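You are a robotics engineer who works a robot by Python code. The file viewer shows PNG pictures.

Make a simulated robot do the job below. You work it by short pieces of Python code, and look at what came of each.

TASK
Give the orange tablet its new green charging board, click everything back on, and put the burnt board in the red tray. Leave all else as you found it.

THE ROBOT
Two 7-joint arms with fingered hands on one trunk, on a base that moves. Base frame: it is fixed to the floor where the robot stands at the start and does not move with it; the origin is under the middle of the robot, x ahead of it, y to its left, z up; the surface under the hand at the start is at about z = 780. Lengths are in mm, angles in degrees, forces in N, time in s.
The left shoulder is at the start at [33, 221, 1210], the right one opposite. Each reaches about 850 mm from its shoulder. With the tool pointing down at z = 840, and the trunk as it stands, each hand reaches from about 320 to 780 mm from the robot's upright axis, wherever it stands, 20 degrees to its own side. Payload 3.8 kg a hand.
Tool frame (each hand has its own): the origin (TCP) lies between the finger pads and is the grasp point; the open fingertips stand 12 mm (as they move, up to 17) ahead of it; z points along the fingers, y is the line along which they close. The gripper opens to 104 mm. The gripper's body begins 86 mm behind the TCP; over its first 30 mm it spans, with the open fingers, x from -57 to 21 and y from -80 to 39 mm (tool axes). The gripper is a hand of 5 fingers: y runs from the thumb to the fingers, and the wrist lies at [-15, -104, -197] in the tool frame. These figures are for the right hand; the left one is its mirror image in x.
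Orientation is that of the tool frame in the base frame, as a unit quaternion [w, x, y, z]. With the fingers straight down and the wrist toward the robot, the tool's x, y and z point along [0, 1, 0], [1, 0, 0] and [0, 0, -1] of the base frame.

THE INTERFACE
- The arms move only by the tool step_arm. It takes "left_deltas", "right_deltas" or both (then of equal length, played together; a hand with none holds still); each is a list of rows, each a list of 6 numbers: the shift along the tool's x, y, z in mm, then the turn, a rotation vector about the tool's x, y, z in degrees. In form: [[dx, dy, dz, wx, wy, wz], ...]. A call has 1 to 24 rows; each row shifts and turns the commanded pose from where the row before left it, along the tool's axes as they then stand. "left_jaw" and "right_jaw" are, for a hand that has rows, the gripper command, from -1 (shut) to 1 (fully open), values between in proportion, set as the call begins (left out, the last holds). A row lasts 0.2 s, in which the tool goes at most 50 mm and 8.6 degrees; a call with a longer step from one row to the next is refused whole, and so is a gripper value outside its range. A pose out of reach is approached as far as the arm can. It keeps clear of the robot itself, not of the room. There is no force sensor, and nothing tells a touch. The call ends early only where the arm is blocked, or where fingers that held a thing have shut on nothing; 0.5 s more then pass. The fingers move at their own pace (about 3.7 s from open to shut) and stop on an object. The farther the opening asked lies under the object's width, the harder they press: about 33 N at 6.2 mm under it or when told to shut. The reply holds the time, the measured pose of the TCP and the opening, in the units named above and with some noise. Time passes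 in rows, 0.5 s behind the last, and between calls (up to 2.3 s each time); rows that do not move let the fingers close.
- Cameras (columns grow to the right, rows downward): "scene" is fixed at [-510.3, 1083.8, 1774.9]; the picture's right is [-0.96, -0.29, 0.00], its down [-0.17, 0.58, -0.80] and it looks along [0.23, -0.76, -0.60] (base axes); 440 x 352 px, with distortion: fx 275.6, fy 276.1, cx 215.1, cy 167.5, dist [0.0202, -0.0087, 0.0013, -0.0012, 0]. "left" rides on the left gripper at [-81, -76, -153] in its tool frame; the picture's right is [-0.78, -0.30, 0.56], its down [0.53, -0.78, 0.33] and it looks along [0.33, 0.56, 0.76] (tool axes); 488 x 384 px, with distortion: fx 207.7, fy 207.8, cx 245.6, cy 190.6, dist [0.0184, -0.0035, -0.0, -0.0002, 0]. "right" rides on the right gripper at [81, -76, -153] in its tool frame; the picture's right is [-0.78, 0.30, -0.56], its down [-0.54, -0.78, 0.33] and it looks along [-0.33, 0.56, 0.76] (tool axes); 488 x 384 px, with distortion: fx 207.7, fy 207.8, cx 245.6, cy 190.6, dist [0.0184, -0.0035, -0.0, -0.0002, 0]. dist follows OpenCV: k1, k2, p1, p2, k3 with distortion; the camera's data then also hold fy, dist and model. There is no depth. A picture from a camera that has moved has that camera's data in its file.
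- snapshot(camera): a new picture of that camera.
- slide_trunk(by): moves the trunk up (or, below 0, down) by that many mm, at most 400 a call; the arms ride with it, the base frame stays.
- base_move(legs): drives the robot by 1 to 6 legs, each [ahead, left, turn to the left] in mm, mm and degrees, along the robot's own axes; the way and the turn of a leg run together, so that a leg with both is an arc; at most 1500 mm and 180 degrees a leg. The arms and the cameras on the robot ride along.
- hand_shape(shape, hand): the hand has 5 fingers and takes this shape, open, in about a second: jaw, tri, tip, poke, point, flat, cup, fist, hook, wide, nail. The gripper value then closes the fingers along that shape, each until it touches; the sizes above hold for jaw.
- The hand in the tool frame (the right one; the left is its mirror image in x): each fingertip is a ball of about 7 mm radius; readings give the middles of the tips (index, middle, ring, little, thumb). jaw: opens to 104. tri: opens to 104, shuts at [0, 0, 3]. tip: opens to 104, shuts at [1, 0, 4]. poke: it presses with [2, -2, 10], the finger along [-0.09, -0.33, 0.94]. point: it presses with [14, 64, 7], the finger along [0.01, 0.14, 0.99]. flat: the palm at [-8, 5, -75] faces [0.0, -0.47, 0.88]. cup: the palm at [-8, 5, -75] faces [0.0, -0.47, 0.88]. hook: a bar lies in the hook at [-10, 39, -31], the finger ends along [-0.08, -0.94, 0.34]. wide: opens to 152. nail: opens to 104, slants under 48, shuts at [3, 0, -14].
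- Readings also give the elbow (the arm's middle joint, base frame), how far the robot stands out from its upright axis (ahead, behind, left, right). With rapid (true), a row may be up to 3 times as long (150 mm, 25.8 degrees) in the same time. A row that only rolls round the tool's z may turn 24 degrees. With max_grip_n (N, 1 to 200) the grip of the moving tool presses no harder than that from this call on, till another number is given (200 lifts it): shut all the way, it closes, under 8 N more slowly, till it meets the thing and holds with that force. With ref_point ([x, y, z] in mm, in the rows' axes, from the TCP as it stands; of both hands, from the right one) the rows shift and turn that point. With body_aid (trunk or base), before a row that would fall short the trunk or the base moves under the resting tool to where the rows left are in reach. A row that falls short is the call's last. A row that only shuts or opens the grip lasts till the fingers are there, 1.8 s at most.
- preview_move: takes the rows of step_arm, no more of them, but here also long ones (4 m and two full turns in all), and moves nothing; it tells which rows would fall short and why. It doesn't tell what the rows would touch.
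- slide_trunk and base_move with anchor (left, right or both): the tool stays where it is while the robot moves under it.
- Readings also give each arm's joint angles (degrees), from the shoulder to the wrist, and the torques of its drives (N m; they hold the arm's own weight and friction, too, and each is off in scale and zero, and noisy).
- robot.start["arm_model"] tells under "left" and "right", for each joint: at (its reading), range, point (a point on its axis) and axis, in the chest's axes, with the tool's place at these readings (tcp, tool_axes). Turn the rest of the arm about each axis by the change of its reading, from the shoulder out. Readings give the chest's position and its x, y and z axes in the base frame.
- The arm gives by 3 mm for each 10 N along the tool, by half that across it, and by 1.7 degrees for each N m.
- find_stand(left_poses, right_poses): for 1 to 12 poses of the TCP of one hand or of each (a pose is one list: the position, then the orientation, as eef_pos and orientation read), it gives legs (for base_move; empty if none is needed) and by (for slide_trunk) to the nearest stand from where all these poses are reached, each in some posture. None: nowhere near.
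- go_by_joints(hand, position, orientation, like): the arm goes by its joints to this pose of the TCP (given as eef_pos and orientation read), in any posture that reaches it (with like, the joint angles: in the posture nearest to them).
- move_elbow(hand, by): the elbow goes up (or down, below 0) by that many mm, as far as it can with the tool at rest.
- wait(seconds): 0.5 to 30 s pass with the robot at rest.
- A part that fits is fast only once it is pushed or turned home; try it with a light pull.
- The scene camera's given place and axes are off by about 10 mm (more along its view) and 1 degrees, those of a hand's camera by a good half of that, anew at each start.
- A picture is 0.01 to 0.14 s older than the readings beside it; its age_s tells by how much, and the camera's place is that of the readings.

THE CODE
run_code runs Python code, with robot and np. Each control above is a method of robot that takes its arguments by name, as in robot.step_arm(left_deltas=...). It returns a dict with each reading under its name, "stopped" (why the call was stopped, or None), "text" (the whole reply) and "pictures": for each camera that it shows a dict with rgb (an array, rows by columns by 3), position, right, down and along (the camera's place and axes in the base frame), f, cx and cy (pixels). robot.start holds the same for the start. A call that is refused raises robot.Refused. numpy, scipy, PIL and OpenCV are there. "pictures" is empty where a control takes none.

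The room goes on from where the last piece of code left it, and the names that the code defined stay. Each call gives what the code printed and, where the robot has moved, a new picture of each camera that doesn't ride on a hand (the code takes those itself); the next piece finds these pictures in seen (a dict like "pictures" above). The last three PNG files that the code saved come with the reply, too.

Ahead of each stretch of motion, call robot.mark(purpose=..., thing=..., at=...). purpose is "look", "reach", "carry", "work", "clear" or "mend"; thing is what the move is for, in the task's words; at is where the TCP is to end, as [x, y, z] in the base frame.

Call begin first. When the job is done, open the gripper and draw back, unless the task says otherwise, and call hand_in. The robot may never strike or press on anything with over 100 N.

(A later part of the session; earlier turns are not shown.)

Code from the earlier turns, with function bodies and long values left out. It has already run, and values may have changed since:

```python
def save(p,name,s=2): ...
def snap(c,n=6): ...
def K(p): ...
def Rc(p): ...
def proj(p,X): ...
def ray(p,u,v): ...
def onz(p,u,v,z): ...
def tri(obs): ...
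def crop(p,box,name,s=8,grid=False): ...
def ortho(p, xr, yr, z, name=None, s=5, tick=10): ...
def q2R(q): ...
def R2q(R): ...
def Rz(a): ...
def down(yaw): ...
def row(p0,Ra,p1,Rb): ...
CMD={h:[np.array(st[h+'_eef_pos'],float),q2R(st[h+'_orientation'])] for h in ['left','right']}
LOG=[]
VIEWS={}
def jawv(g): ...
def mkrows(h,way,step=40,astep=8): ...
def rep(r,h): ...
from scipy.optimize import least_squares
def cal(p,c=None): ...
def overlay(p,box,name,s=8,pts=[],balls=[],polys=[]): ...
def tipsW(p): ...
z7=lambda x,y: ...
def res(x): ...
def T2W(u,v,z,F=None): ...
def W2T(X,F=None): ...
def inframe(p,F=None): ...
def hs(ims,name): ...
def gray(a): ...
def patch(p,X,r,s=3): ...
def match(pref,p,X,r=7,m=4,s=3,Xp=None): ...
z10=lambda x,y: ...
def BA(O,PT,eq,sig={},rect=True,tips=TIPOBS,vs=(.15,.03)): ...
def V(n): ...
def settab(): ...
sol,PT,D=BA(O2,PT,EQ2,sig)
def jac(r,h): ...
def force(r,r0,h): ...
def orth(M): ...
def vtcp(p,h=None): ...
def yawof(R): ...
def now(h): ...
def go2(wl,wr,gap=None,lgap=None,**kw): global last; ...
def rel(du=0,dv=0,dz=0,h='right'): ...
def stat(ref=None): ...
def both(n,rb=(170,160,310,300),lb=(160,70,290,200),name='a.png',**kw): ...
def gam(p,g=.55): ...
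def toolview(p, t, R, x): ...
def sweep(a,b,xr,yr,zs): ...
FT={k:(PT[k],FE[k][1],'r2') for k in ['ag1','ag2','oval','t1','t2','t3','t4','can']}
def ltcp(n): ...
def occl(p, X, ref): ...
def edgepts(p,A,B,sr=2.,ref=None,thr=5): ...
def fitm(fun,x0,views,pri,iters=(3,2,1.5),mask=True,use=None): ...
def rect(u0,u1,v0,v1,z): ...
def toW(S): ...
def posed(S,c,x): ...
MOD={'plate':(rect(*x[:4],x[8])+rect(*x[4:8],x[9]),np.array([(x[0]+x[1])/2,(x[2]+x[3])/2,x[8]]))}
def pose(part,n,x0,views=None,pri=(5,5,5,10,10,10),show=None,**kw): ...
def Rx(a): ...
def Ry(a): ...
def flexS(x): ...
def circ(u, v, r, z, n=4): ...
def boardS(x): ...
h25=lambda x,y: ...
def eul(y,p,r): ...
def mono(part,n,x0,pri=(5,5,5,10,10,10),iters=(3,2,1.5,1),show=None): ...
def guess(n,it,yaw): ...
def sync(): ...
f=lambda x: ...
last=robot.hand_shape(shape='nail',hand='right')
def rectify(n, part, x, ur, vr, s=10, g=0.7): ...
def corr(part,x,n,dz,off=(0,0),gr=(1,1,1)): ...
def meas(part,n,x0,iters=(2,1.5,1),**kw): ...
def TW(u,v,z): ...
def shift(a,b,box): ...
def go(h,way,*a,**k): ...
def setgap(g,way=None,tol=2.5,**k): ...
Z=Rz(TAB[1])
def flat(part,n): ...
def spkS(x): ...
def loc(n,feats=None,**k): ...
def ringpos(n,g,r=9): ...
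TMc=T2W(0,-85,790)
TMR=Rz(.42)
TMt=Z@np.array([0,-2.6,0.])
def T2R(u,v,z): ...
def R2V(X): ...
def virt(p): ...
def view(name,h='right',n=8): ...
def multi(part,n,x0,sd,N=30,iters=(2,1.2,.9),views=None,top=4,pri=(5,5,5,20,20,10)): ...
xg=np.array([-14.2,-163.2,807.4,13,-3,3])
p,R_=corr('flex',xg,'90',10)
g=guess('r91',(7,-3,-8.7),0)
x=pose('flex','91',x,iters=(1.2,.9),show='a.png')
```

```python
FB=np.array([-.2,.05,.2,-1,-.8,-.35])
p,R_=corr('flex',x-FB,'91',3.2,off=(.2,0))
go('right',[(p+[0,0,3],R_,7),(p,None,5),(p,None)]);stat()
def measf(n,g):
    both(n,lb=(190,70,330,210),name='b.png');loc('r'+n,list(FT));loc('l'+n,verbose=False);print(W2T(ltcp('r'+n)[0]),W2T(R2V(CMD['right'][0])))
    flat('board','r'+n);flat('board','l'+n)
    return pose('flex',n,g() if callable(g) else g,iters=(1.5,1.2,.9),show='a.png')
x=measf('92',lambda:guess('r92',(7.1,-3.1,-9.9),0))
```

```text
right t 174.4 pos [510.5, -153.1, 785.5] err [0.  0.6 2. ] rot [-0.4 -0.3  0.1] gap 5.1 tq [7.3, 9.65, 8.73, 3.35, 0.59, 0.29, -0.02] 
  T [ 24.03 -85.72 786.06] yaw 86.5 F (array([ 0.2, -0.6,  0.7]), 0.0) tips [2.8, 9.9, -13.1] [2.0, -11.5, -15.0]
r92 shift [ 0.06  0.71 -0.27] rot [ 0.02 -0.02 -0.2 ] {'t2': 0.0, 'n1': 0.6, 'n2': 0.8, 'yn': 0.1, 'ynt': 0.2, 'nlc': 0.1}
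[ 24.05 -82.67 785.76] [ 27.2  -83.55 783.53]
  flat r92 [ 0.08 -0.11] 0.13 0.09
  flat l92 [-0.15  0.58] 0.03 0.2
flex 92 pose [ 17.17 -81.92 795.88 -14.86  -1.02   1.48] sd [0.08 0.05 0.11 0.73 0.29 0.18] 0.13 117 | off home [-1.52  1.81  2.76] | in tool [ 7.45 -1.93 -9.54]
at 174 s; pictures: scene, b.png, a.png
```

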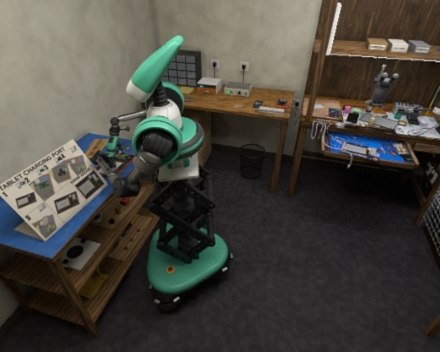

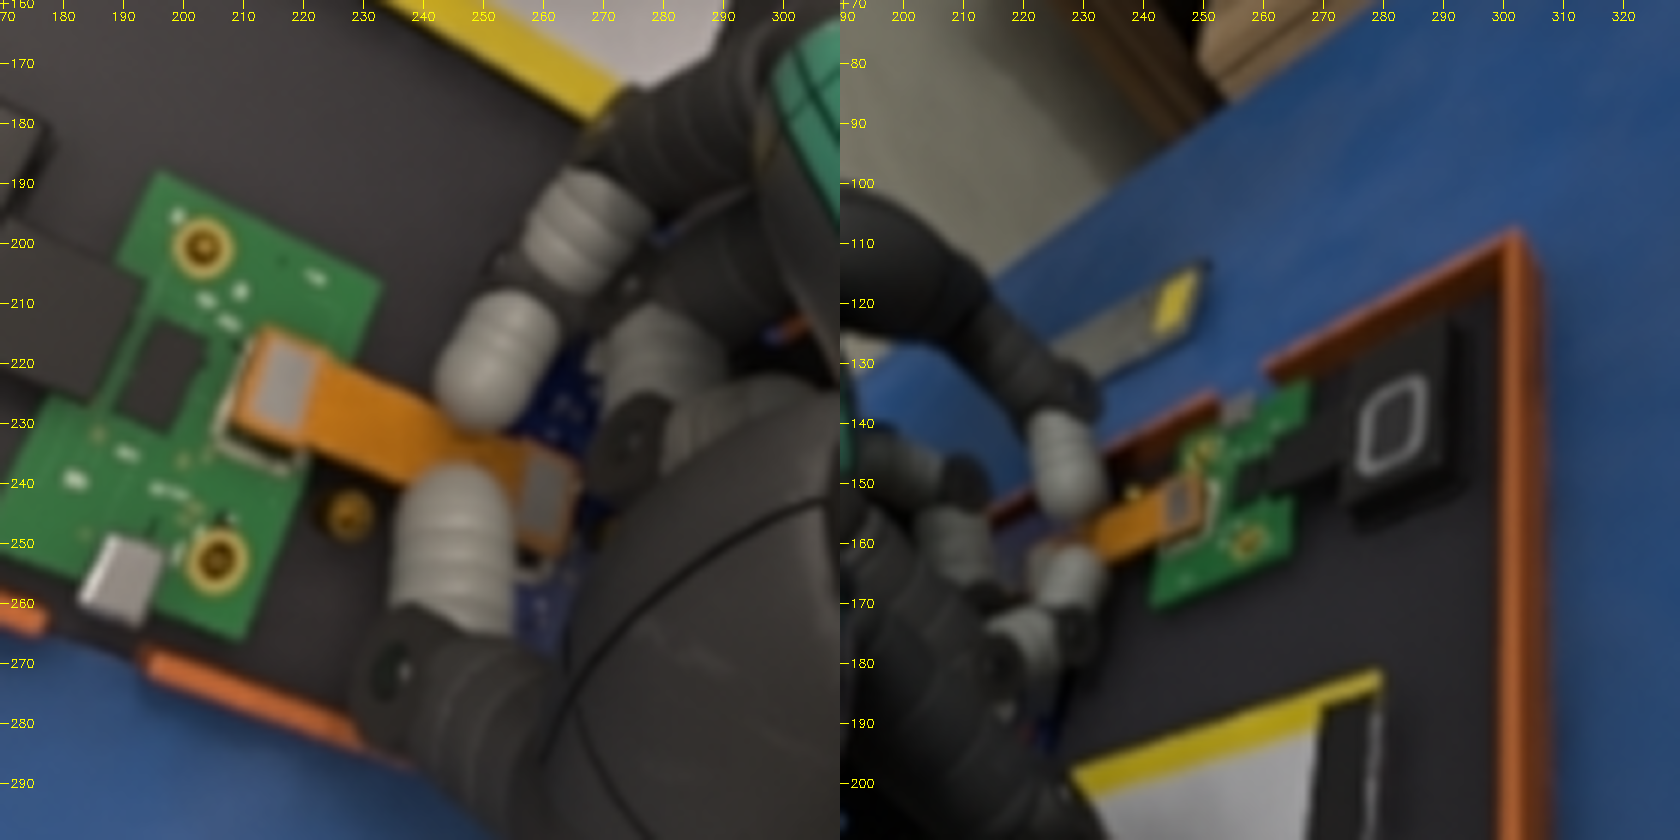

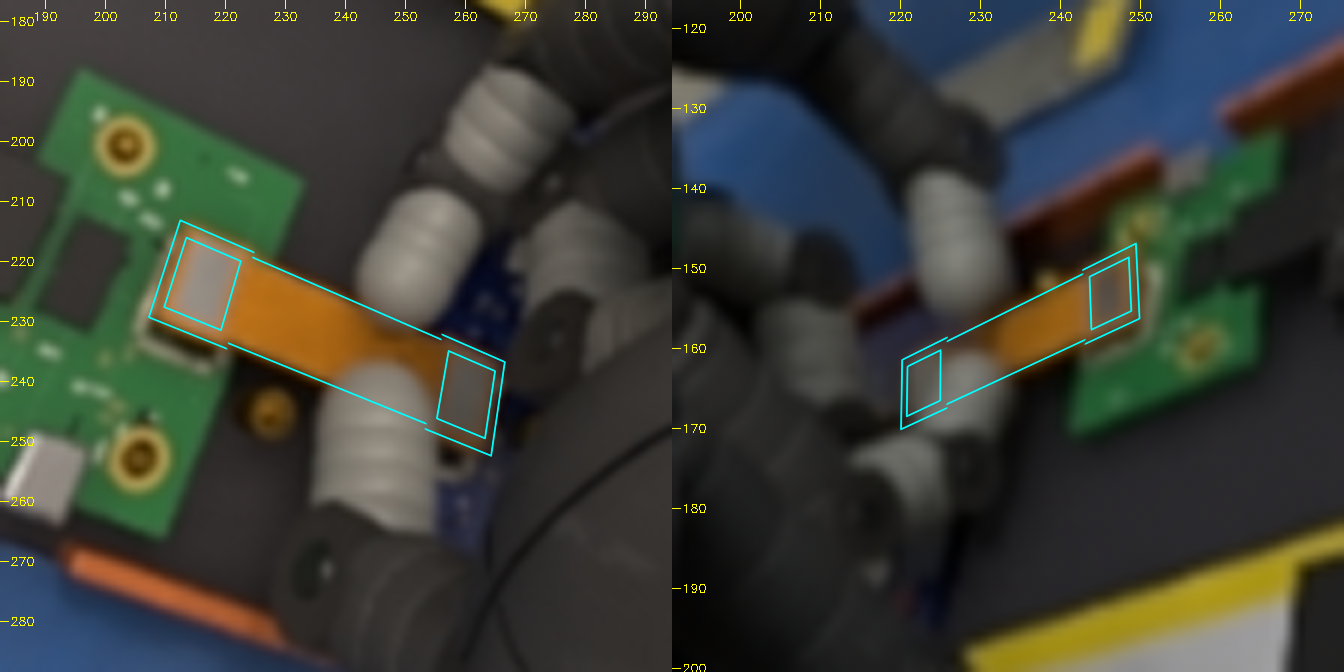

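```python
p,R_=corr('flex',x-FB,'92',3.4,off=(.1,.2),gr=(.93,1,1))
p0,R0=CMD['right']
go('right',[(p,R_,1.0),(p,None)]);stat()
x=measf('93',lambda:guess('r93',(7.45,-1.9,-9.55),0))
```

```text
right t 175.3 pos [511.8, -151.4, 785.8] err [-0.1  1.9  1.4] rot [-0.2 -0.3  0.1] gap 5.2 tq [7.78, 10.14, 8.78, 3.06, 0.56, 0.27, 0.01] 
  T [ 25.26 -85.19 787.16] yaw 84.98 F (array([ 0.1, -0.3,  0.1]), -0.2) tips [2.8, 9.9, -13.1] [2.0, -11.5, -15.0]
r93 shift [ 1.62  0.08 -0.27] rot [-0.03  0.13  0.31] {'t2': 0.1, 't3': 0.8, 'n1': 0.5, 'n2': 1.2, 'yn': 0.1, 'ynt': 0.2, 'nlc': 0.3}
[ 26.71 -82.66 786.81] [ 28.6  -83.1  784.41]
  flat r93 [-0.24  0.08] 0.3 0.08
  flat l93 [-0.56  0.27] 0.77 0.21
flex 93 pose [ 20.15 -83.73 796.19  -3.91  -3.38  -0.66] sd [0.1  0.06 0.1  0.73 0.31 0.24] 0.15 112 | off home [ 1.46 -0.    3.08] | in tool [ 7.12 -1.62 -8.88]
at 175 s; pictures: scene, b.png, a.png
```

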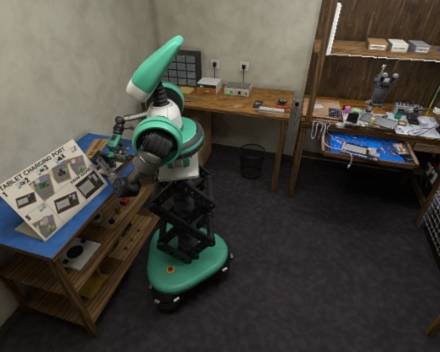

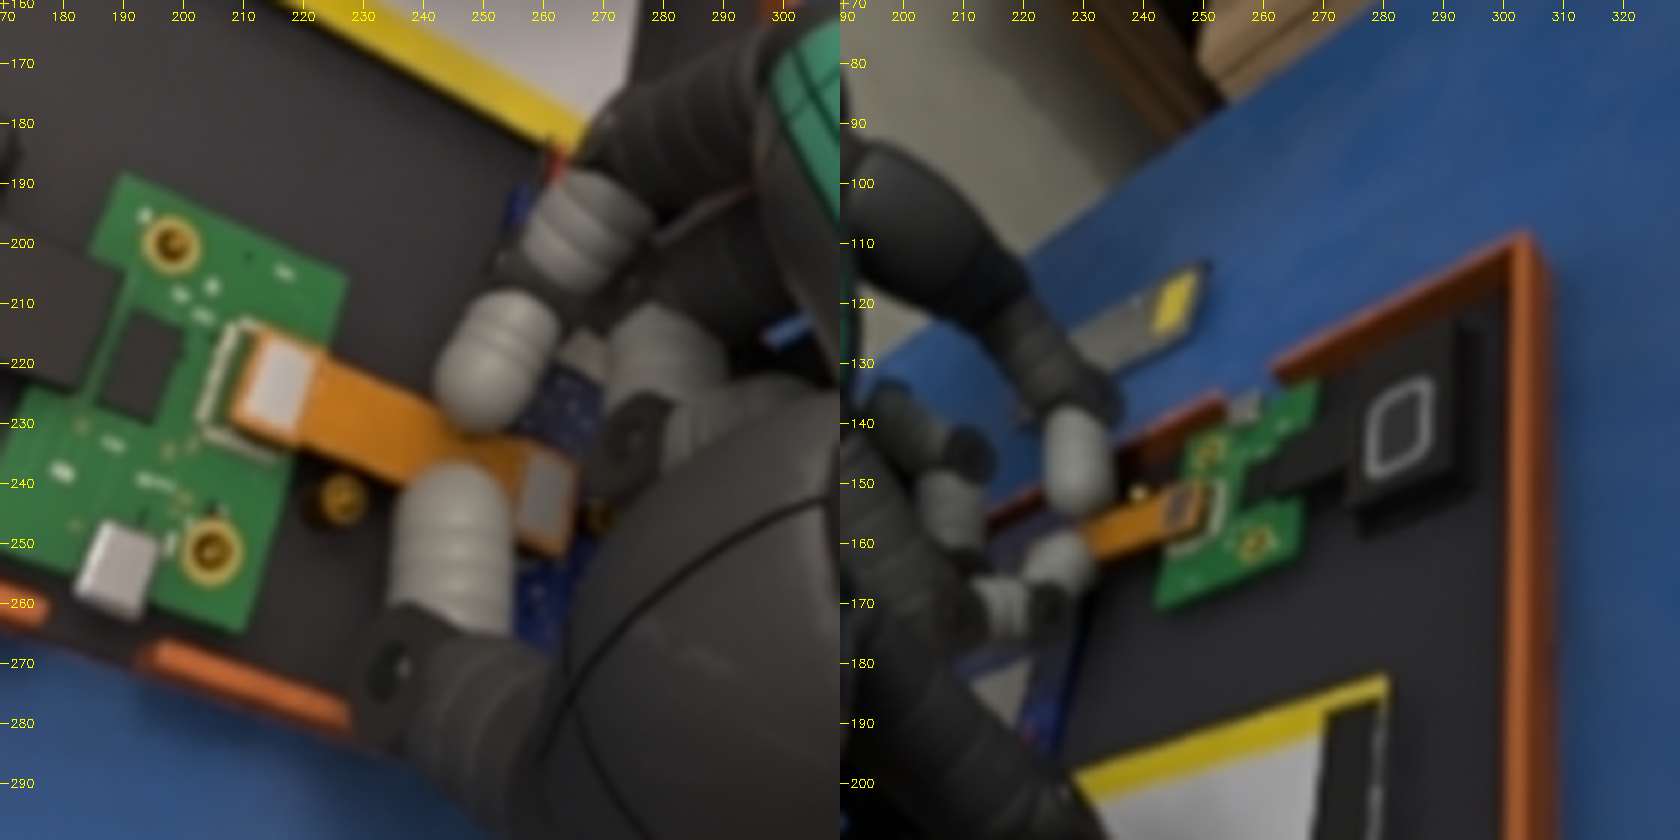

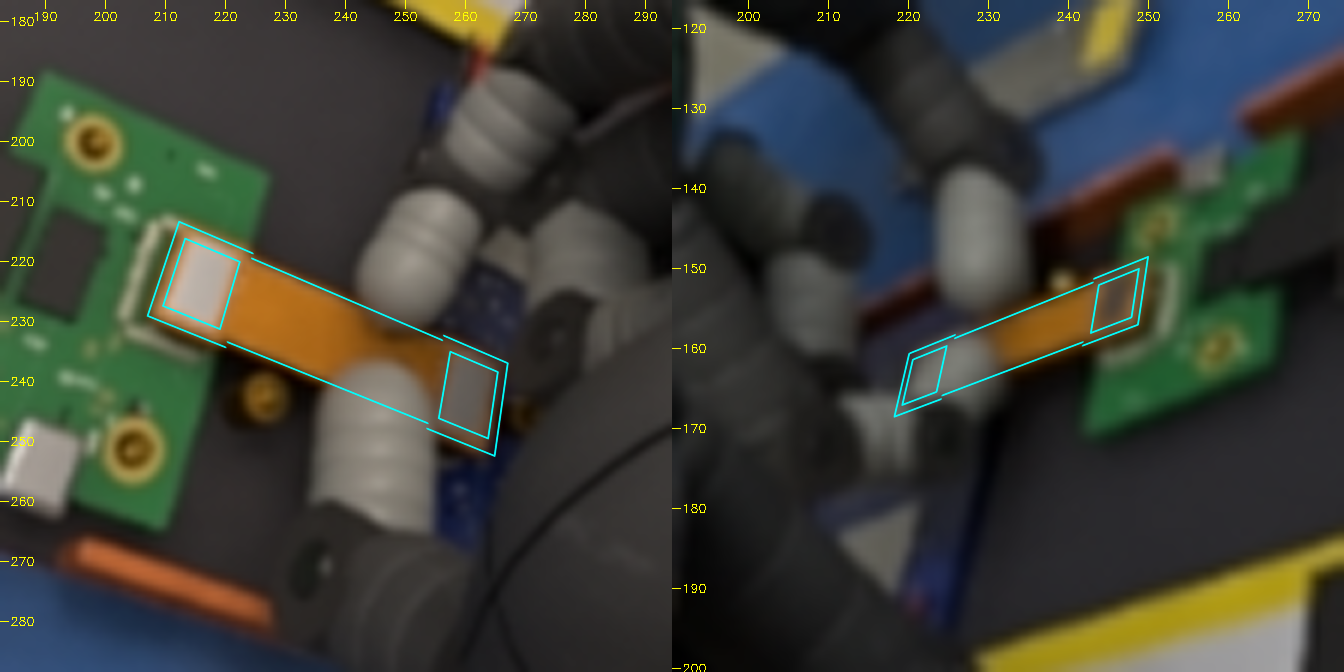

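```python
for a,b in [('l91','l92'),('l92','l93')]:
    print(a,b,'bench',shift(a,b,(330,60,380,140)),'plate',shift(a,b,(236,108,256,128)),'corner',shift(a,b,(275,103,312,155)),'yellow',shift(a,b,(262,175,310,200)),'far',shift(a,b,(230,320,310,380)))
loc('l92',pri=(4,1));loc('l93',pri=(4,1))
F2=[k for k in FT if k not in('n1','n2')]
loc('r92',F2,pri=(3,.5));loc('r93',F2,pri=(3,.5))
for n in ['r92','l92','r93','l93']: flat('board',n)
save(VIEWS['r93'],'a.png');save(VIEWS['l93'],'b.png')
print([ (l['left_eef_pos'],l['left_joint torques']) for l in LOG[-4:]])
```

```text
l91 l92 bench (array([0.  , 0.02]), 0.999) plate (array([-0.08,  0.05]), 0.998) corner (array([-0.02,  0.04]), 0.999) yellow (array([-0.05,  0.04]), 0.999) far (array([-0.06,  0.02]), 0.999)
l92 l93 bench (array([-0.03,  0.06]), 0.999) plate (array([-0.04,  0.1 ]), 0.995) corner (array([1.26, 0.24]), 0.99) yellow (array([0.91, 0.87]), 0.994) far (array([0.19, 3.03]), 0.986)
l92 shift [-1.58  1.26 -2.64] rot [-0.28  0.09 -0.08] {'t1': 0.0, 't2': 0.1, 't3': 0.0, 'yn': 0.1}
l93 shift [-1.13 -1.1  -2.63] rot [-0.04  0.27  0.2 ] {'t1': 0.0, 't2': 0.1, 't3': 0.0, 'yn': 0.1}
r92 shift [-0.19  0.74  0.08] rot [ 0.1  -0.05 -0.2 ] {'t2': 0.0, 'yn': 0.1, 'ynt': 0.1, 'nlc': 0.0}
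r93 shift [1.12 0.02 0.21] rot [0.12 0.07 0.2 ] {'t2': 0.1, 'yn': 0.1, 'ynt': 0.1, 'nlc': 0.0}
  flat r92 [ 0.1  -0.23] 0.11 0.07
  flat l92 [0.08 0.26] 0.08 0.2
  flat r93 [-0.4  -0.15] 0.13 0.13
  flat l93 [-0.36  0.12] 0.83 0.22
[([461.7, -31.1, 797.5], [12.05, -6.51, 3.01, 7.45, 0.51, 0.68, -0.02]), ([461.7, -31.1, 797.5], [12.25, -6.28, 2.75, 7.57, 0.53, 0.66, -0.04]), ([461.8, -31.1, 797.4], [12.1, -6.11, 3.18, 7.35, 0.5, 0.63, 0.02]), ([461.7, -30.9, 797.4], [12.05, -6.41, 2.99, 7.59, 0.48, 0.65, 0.0])]
at 175 s; pictures: a.png, b.png
```

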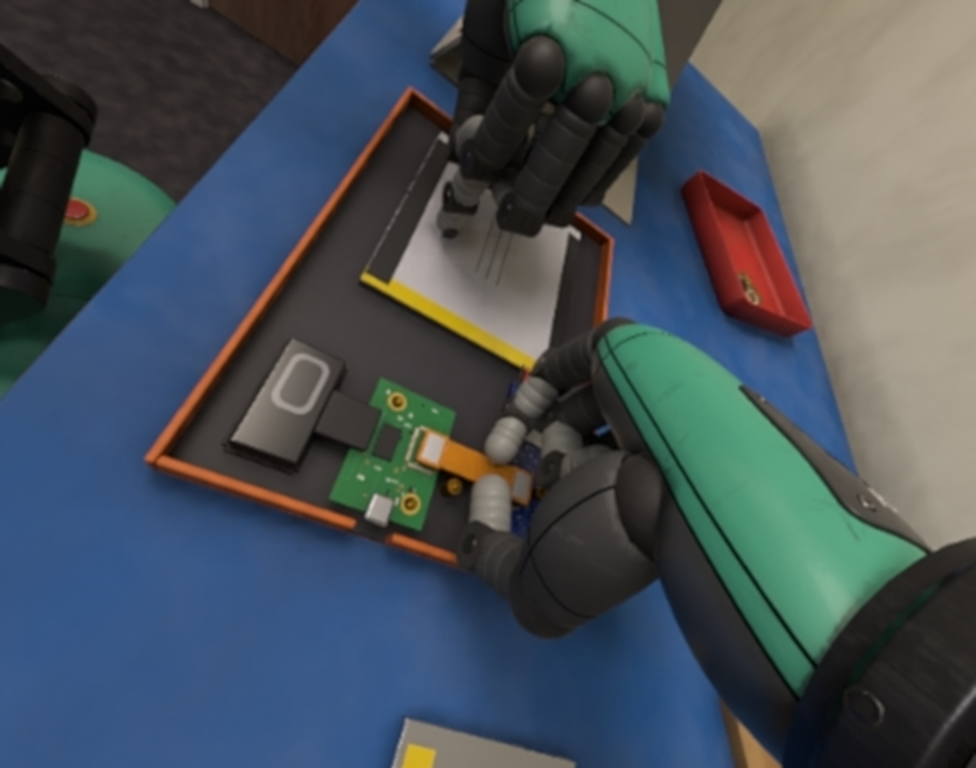

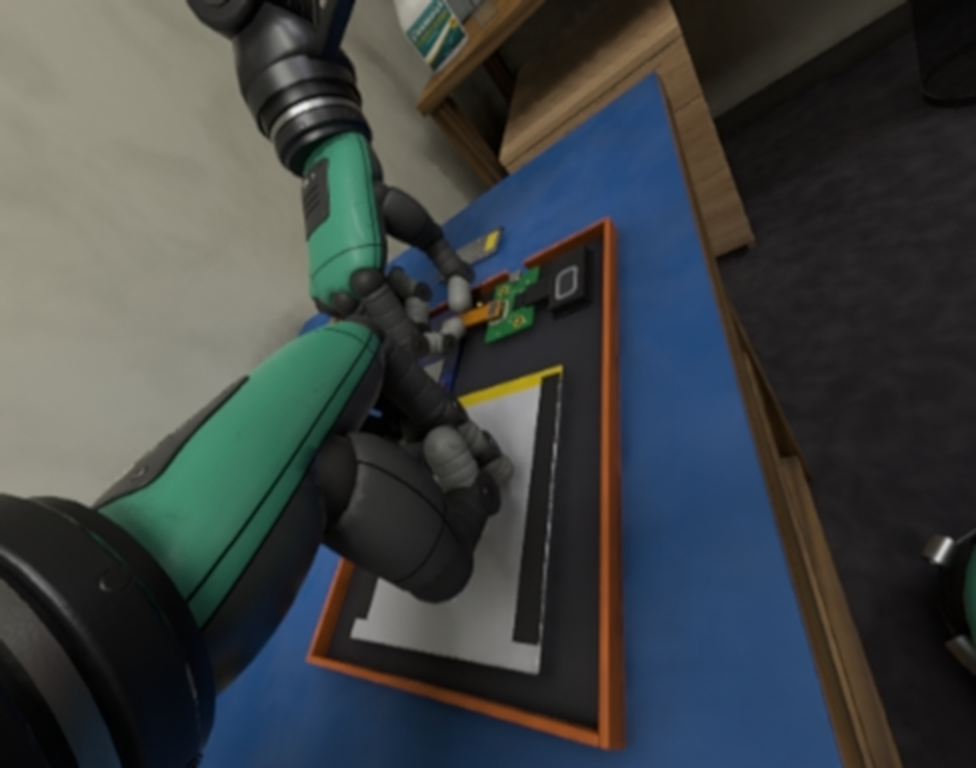

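```python
def unvirt(p):
    f=lambda X:TMR@(np.array(X)-TMc)+TMc+TMt
    p['position']=f(p['position']);p['tcp']=f(p['tcp']);p['R']=TMR@p['R']
    for k in ['right','down','along']: p[k]=TMR@p[k]
for k in ['r93','l93']: unvirt(VIEWS[k])
TMR=Rz(0.05);TMt=Z@np.array([-1.0,-1.0,0.])
for k in ['r93','l93']: virt(VIEWS[k])
loc('r93',F2);loc('l93');flat('board','r93');flat('board','l93')
x=pose('flex','93',x,iters=(1.5,1.2,.9))
def measf(n,g):
    both(n,lb=(190,70,330,210),name='b.png');loc('r'+n,F2);loc('l'+n);print(W2T(ltcp('r'+n)[0]),W2T(R2V(CMD['right'][0])))
    flat('board','r'+n);flat('board','l'+n)
    return pose('flex',n,g() if callable(g) else g,iters=(1.5,1.2,.9),show='a.png')
p,R_=corr('flex',x-FB,'93',2.4,off=(-.1,0),gr=(.7,.8,1))
go('right',[(p,R_,1.5),(p,None)]);stat()
x=measf('94',lambda:guess('r94',(7.2,-1.7,-9.1),0))
```

```text
r93 shift [-0.04  1.91 -0.2 ] rot [ 0.21 -0.05 -0.1 ] {'t2': 0.1, 'yn': 0.1, 'ynt': 0.2, 'nlc': 0.1}
l93 shift [-0.71  0.85 -2.02] rot [-0.06 -0.04 -0.01] {'t1': 0.1, 't2': 0.1, 't3': 0.1, 'yn': 0.2}
  flat r93 [-0.41 -0.06] 0.16 0.08
  flat l93 [-0.59  0.53] 0.73 0.19
flex 93 pose [ 20.14 -83.83 795.93  -3.97  -3.35  -0.76] sd [0.1  0.06 0.1  0.73 0.31 0.24] 0.14 112 | off home [ 1.45 -0.11  2.82] | in tool [ 6.95 -1.47 -8.58]
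right t 176.1 pos [508.6, -150.5, 784.9] err [-1.3  2.2  0.9] rot [-0.2 -0.4  0.3] gap 5.2 tq [7.55, 9.86, 8.29, 2.95, 0.68, 0.09, 0.08] 
  T [ 24.74 -84.17 786.15] yaw 85.48 F (array([ 1.1, -0.7,  0.2]), -0.5) tips [2.8, 9.9, -13.1] [2.0, -11.5, -15.0]
r94 shift [-0.91  1.37 -0.1 ] rot [ 0.12 -0.03 -0.1 ] {'t2': 0.2, 't3': 0.1, 'yn': 0.1, 'ynt': 0.2, 'nlc': 0.1}
l94 shift [-0.57  1.02 -2.04] rot [-0.05 -0.05 -0.  ] {'t1': 0.1, 't2': 0.1, 't3': 0.1, 'yn': 0.2}
[ 24.97 -82.16 785.95] [ 27.51 -83.99 784.02]
  flat r94 [-0.34  0.1 ] 0.22 0.07
  flat l94 [-0.38  0.46] 0.6 0.21
flex 94 pose [ 18.15 -83.79 795.68  -1.34  -3.11  -1.28] sd [0.08 0.07 0.11 0.74 0.4  0.25] 0.15 114 | off home [-0.54 -0.07  2.57] | in tool [ 7.7  -1.79 -9.01]
at 176 s; pictures: scene, b.png, a.png
```

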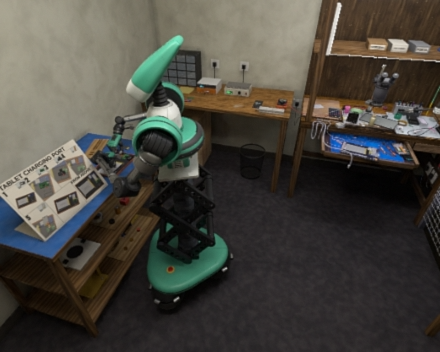

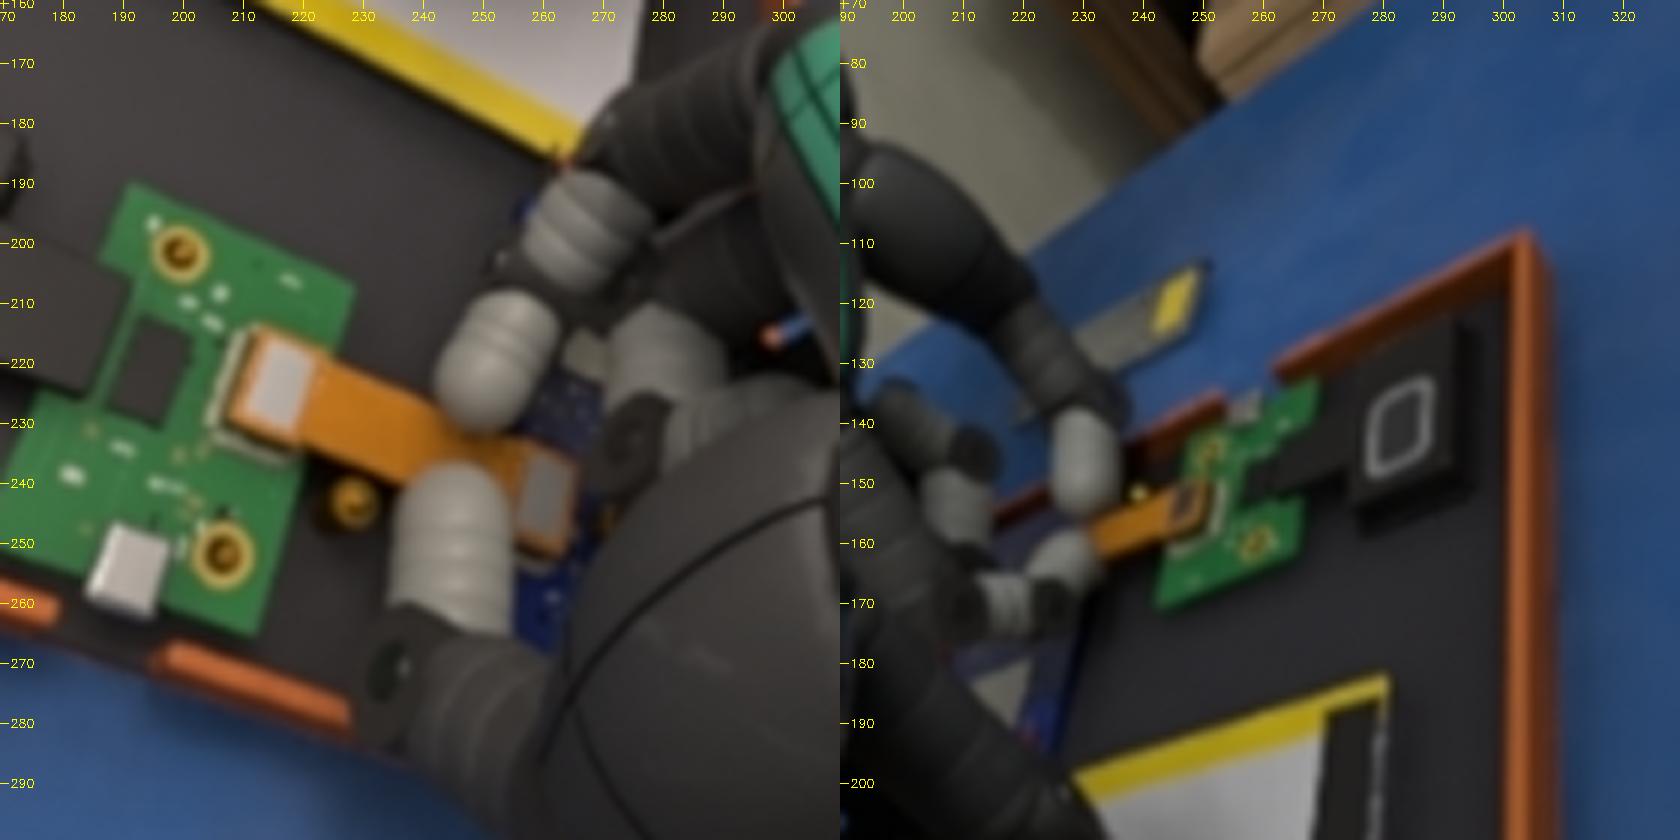

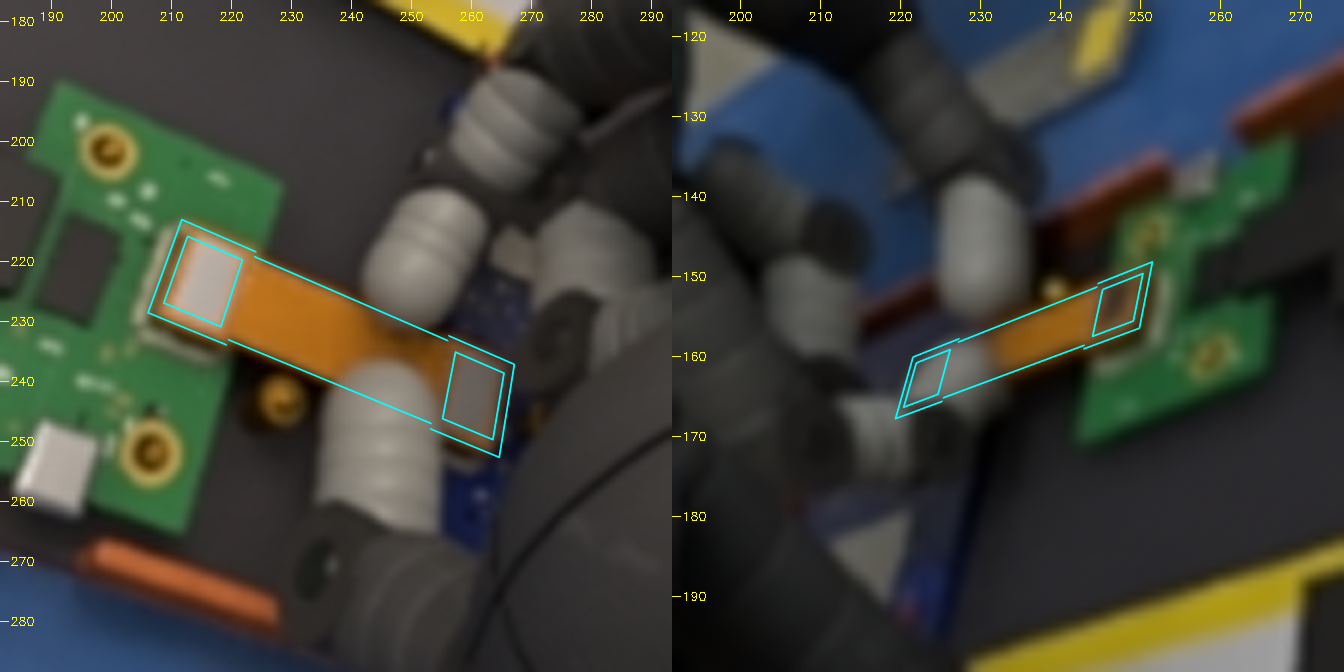

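```python
Rfree=last
p,R_=corr('flex',x-FB,'94',-1.2,off=(-.1,-.25),gr=(.7,.5,.9))
go('right',[(p+[0,0,2.5],R_,2),(p,None,2.6),(p,None)]);stat()
x=measf('95',lambda:guess('r95',(7.4,-1.7,-9.3),0))
```

```text
right t 176.8 pos [509.5, -150.4, 784.5] err [-0.4  2.3  4.2] rot [-0.4 -0.6 -0. ] gap 5.3 tq [6.7, 9.91, 7.62, 2.24, 0.23, 0.07, -0.07] 
  T [ 24.37 -84.02 785.51] yaw 85.98 F (array([-0.3,  0.9,  2.6]), 3.5) tips [2.9, 8.3, -13.3] [2.0, -11.5, -15.0]
r95 shift [-0.63  0.78 -0.78] rot [ 0.19 -0.07 -0.18] {'t2': 0.2, 't3': 0.1, 'yn': 0.1, 'ynt': 0.2, 'nlc': 0.1}
l95 shift [-0.19  1.02 -2.22] rot [-0.07 -0.05  0.01] {'t1': 0.1, 't2': 0.1, 't3': 0.2, 'yn': 0.2}
[ 25.04 -82.78 784.62] [ 27.53 -83.98 780.33]
  flat r95 [-0.37 -0.09] 0.15 0.1
  flat l95 [-0.38  0.43] 0.4 0.24
flex 95 pose [ 18.65 -84.12 794.24   3.28  -4.99  -2.49] sd [0.07 0.08 0.14 0.93 0.46 0.27] 0.23 117 | off home [-0.04 -0.4   1.12] | in tool [ 7.48 -1.45 -8.78]
at 177 s; pictures: scene, b.png, a.png
```

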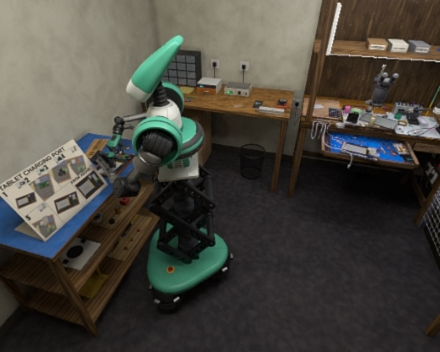

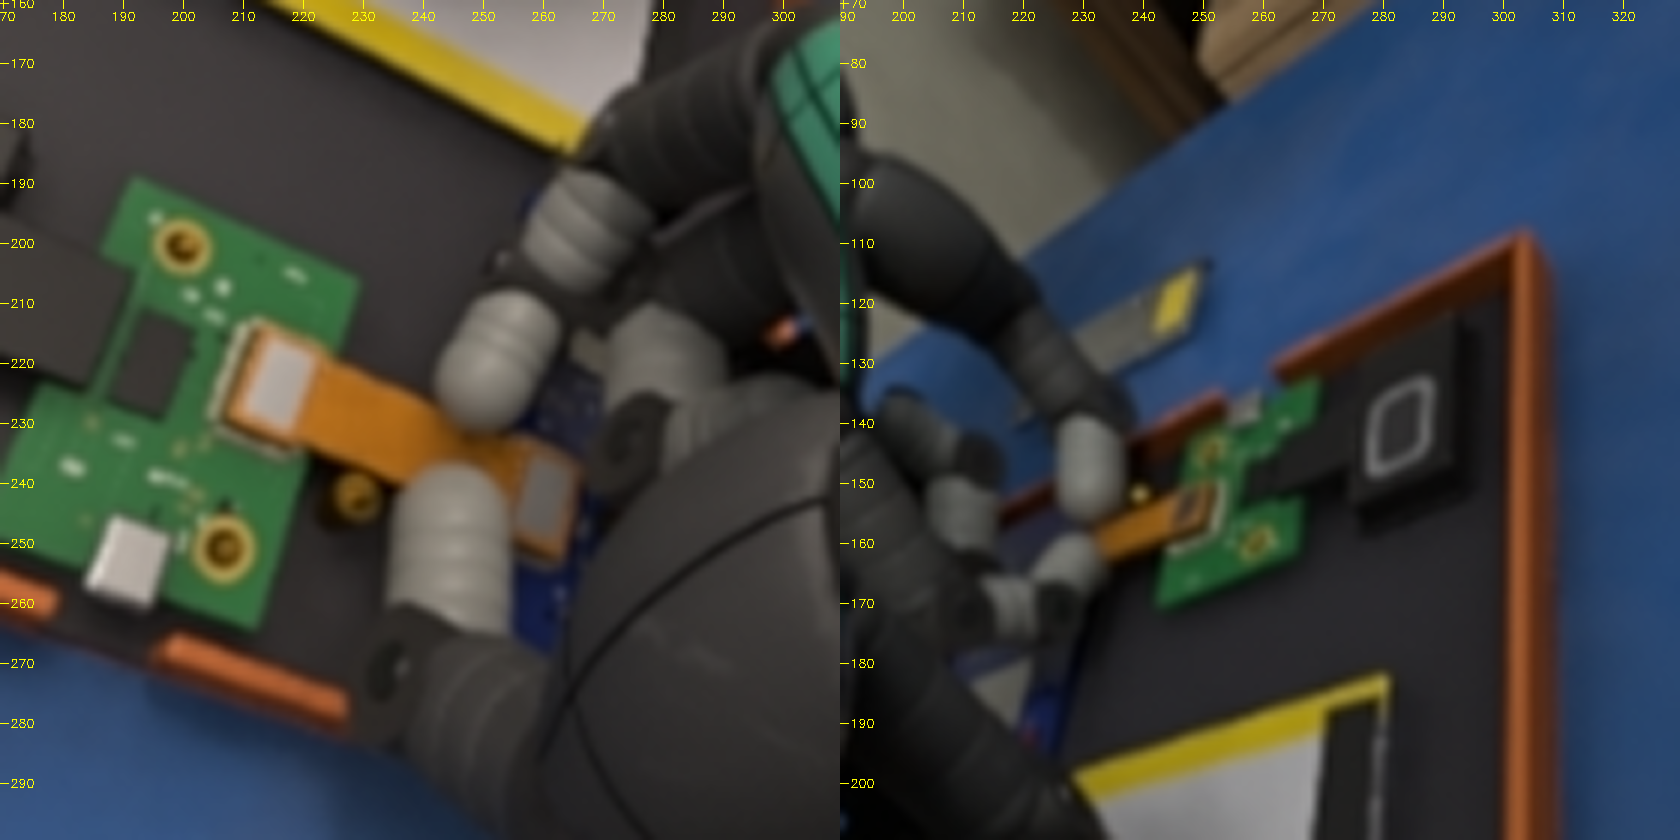

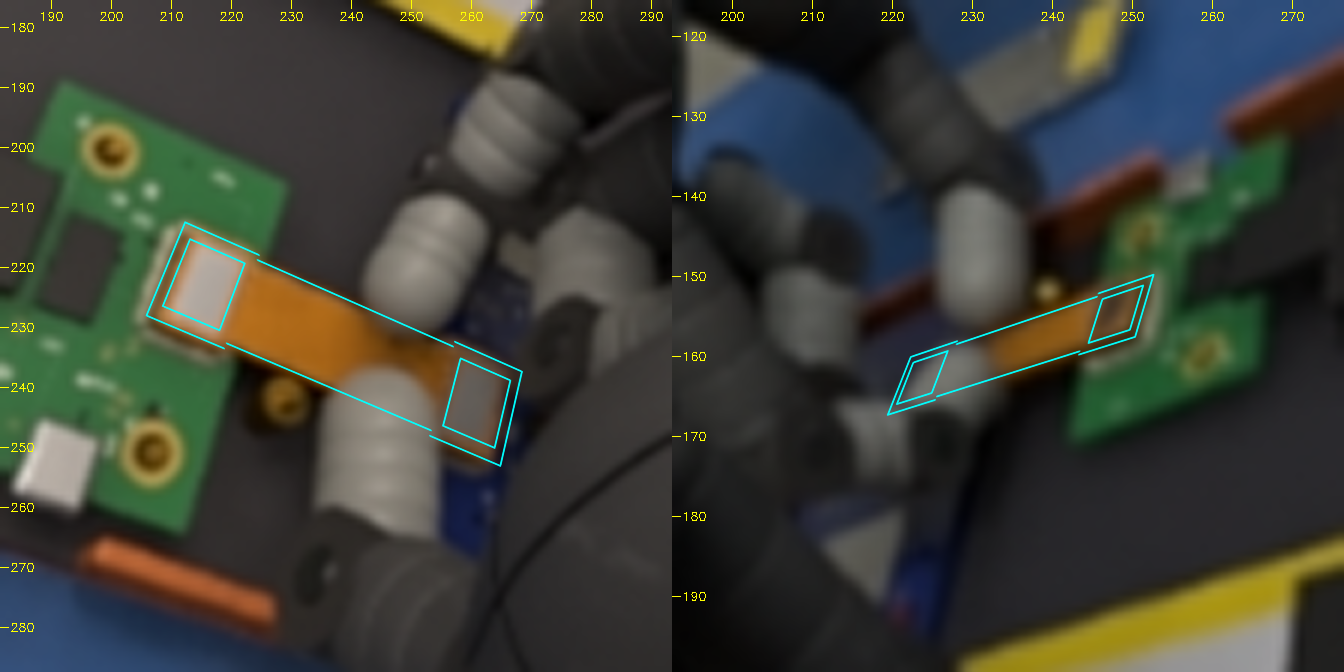

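```python
print(shift('r94','r95',(210,218,240,236)))
x=multi('flex','95',np.r_[MOD['flex'][1]+[-.3,-.3,1.2],0,-1,-.5],np.array([.3,.3,.3,2,1,.5]),N=8,iters=(1,.9,.8))
robot.mark(purpose='work',thing='orange flex cable',at=[float(a) for a in T2R(25,-82.8,782.5)])
p=rel(-.2,-.7,-5)
go('right',[(p,None,2.6),(p,None)]);stat()
x=measf('96',np.r_[MOD['flex'][1]+[-.2,0,.5],-1,-1,-.4])
x=multi('flex','96',np.r_[MOD['flex'][1]+[-.2,0,.5],-1,-1,-.4],np.array([.3,.3,.3,2,1,.5]),N=8,iters=(1,.9,.8))
```

```text
(array([-0.1 , -0.09]), 0.985)
(119, 0.19, array([ 18.65, -84.12, 794.22,   3.38,  -5.28,  -2.67]))
(120, 0.21, array([ 18.62, -84.08, 794.19,   2.97,  -4.57,  -2.24]))
(122, 0.22, array([ 18.56, -84.13, 794.33,   3.68,  -3.36,  -1.78]))
(116, 0.21, array([ 18.45, -83.96, 794.01,   3.63,  -1.91,  -1.1 ]))
right t 177.5 pos [509.4, -151.1, 781.6] err [-0.2  2.2  6.3] rot [-0.3 -0.7 -0. ] gap 6.7 tq [4.49, 9.35, 5.87, 1.24, -0.37, 0.17, -0.16] 
  T [ 24.25 -84.09 780.98] yaw 86.01 F (array([-0.7,  0.4,  8.6]), 8.9) tips [2.9, 8.3, -13.3] [3.2, -12.1, -16.1]
r96 shift [-0.65  1.32  1.27] rot [ 0.18 -0.2  -0.23] {'t2': 0.1, 't3': 0.1, 'yn': 0.1, 'ynt': 0.2, 'nlc': 0.1}
l96 shift [ 1.39  0.56 -1.36] rot [-0.15  0.02  0.01] {'t1': 0.1, 't2': 0.1, 't3': 0.2, 'yn': 0.1}
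[ 25.22 -82.2  782.33] [ 27.33 -84.68 775.33]
  flat r96 [-0.36  0.03] 0.08 0.09
  flat l96 [-0.7   0.65] 0.61 0.15
flex 96 pose [ 18.61 -83.65 793.28   1.53  -2.95  -1.91] sd [0.06 0.08 0.13 0.97 0.42 0.26] 0.2 123 | off home [-0.08  0.08  0.16] | in tool [  7.83  -1.48 -10.11]
(112, 0.13, array([ 18.61, -83.71, 793.25,  -1.05,  -3.12,  -1.78]))
(122, 0.17, array([ 18.61, -83.69, 793.33,   1.45,  -3.22,  -2.1 ]))
(121, 0.17, array([ 18.59, -83.67, 793.3 ,   1.74,  -2.73,  -1.85]))
(115, 0.15, array([ 18.59, -83.74, 793.25,   0.4 ,  -2.98,  -2.16]))
at 178 s; pictures: scene, b.png, a.png
```

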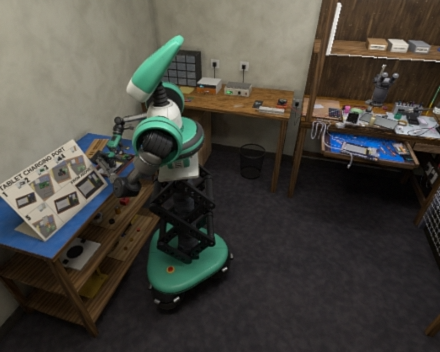

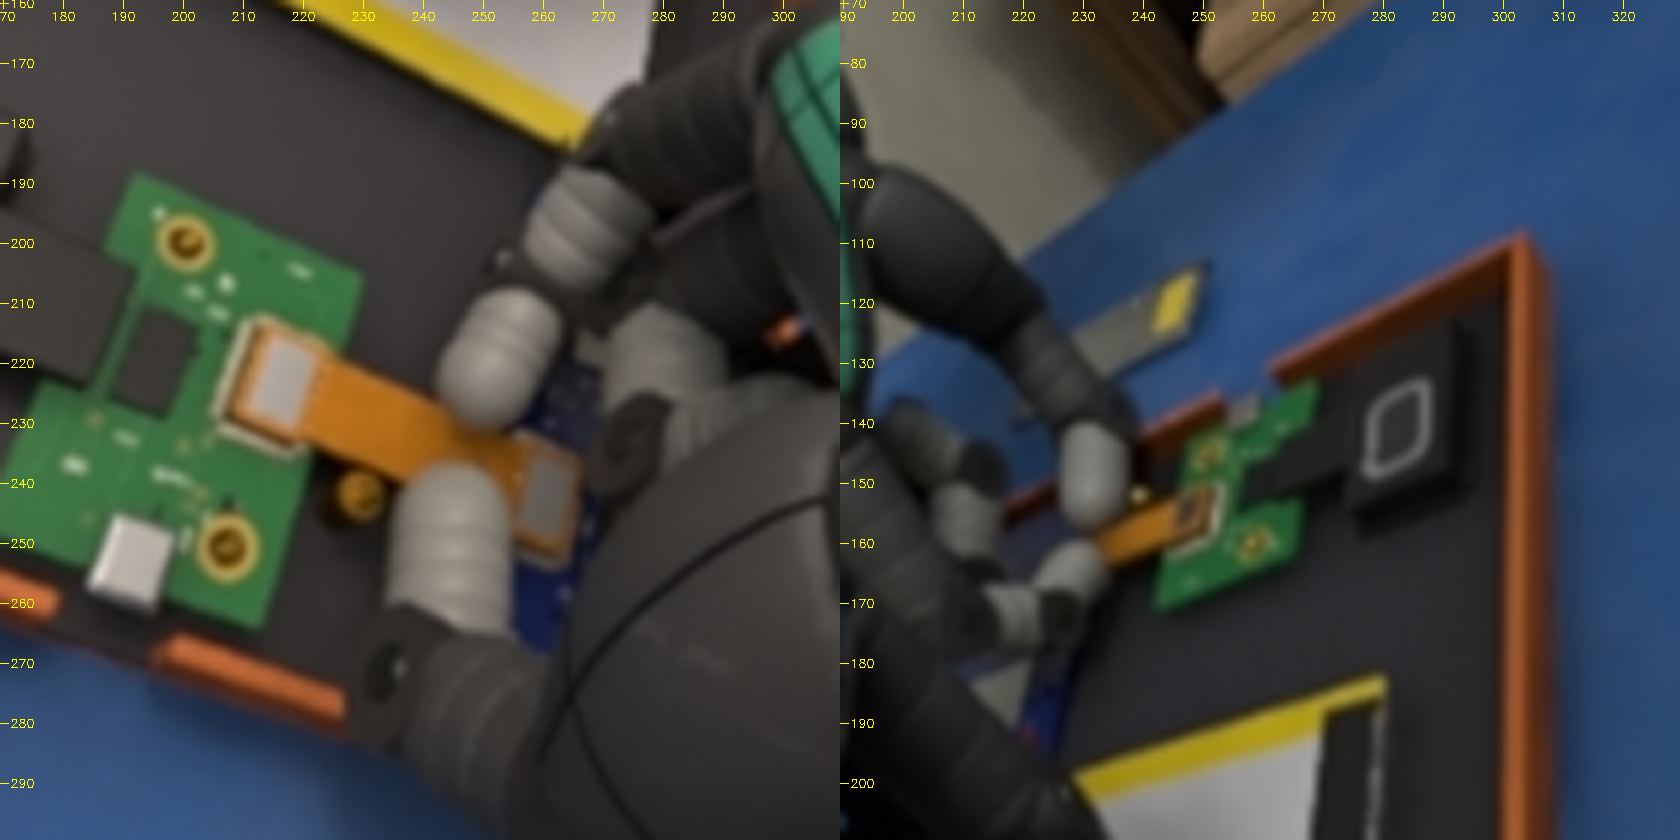

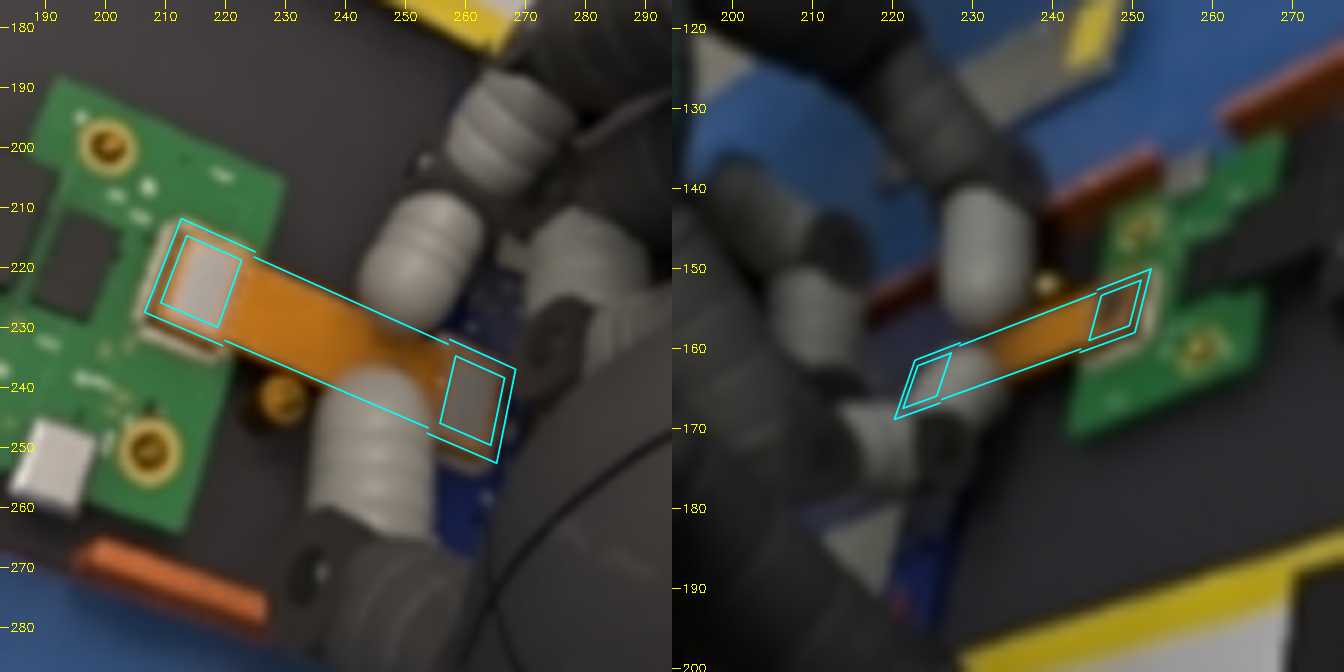

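```python
hs([ortho(gam(inframe(V(n)),.7),(-20,60),(-110,-60),793.1,None,10) for n in ['r14','r16','r96']],'a.png')
HN=np.array([-2.8,-83.7,793.2]);HF=np.array([40.1,-83.7,793.2])
def onplane(p,uv,z):
    so=least_squares(lambda q:proj(p,T2W(q[0],q[1],z))[0]-uv,[10,-80]);return so.x
def heads(n,ref='r16',r=5.7):
    o=[]
    for H in (HN,HF):
        uv,mx=match(V(ref),V(n),T2W(*H),6,3)
        o.append(None if uv is None else (onplane(V(n),uv,H[2])-H[:2],round(mx,2)))
    print(n,o)
for n in ['r14','r15','r94','r95','r96']: heads(n)
```

```text
r14 [(array([0.04, 0.1 ]), 0.97), (array([0.79, 2.35]), 0.84)]
r15 [(array([ 0.01, -0.01]), 0.97), (array([ 0.14, -0.58]), 0.95)]
r94 [(array([0.24, 0.93]), 0.77), (array([1.6 , 1.97]), 0.9)]
r95 [(array([ 0.12, -0.18]), 0.76), (array([0.9 , 1.05]), 0.89)]
r96 [(array([ 0.02, -0.1 ]), 0.82), (array([0.11, 0.29]), 0.9)]
at 178 s; pictures: a.png
```

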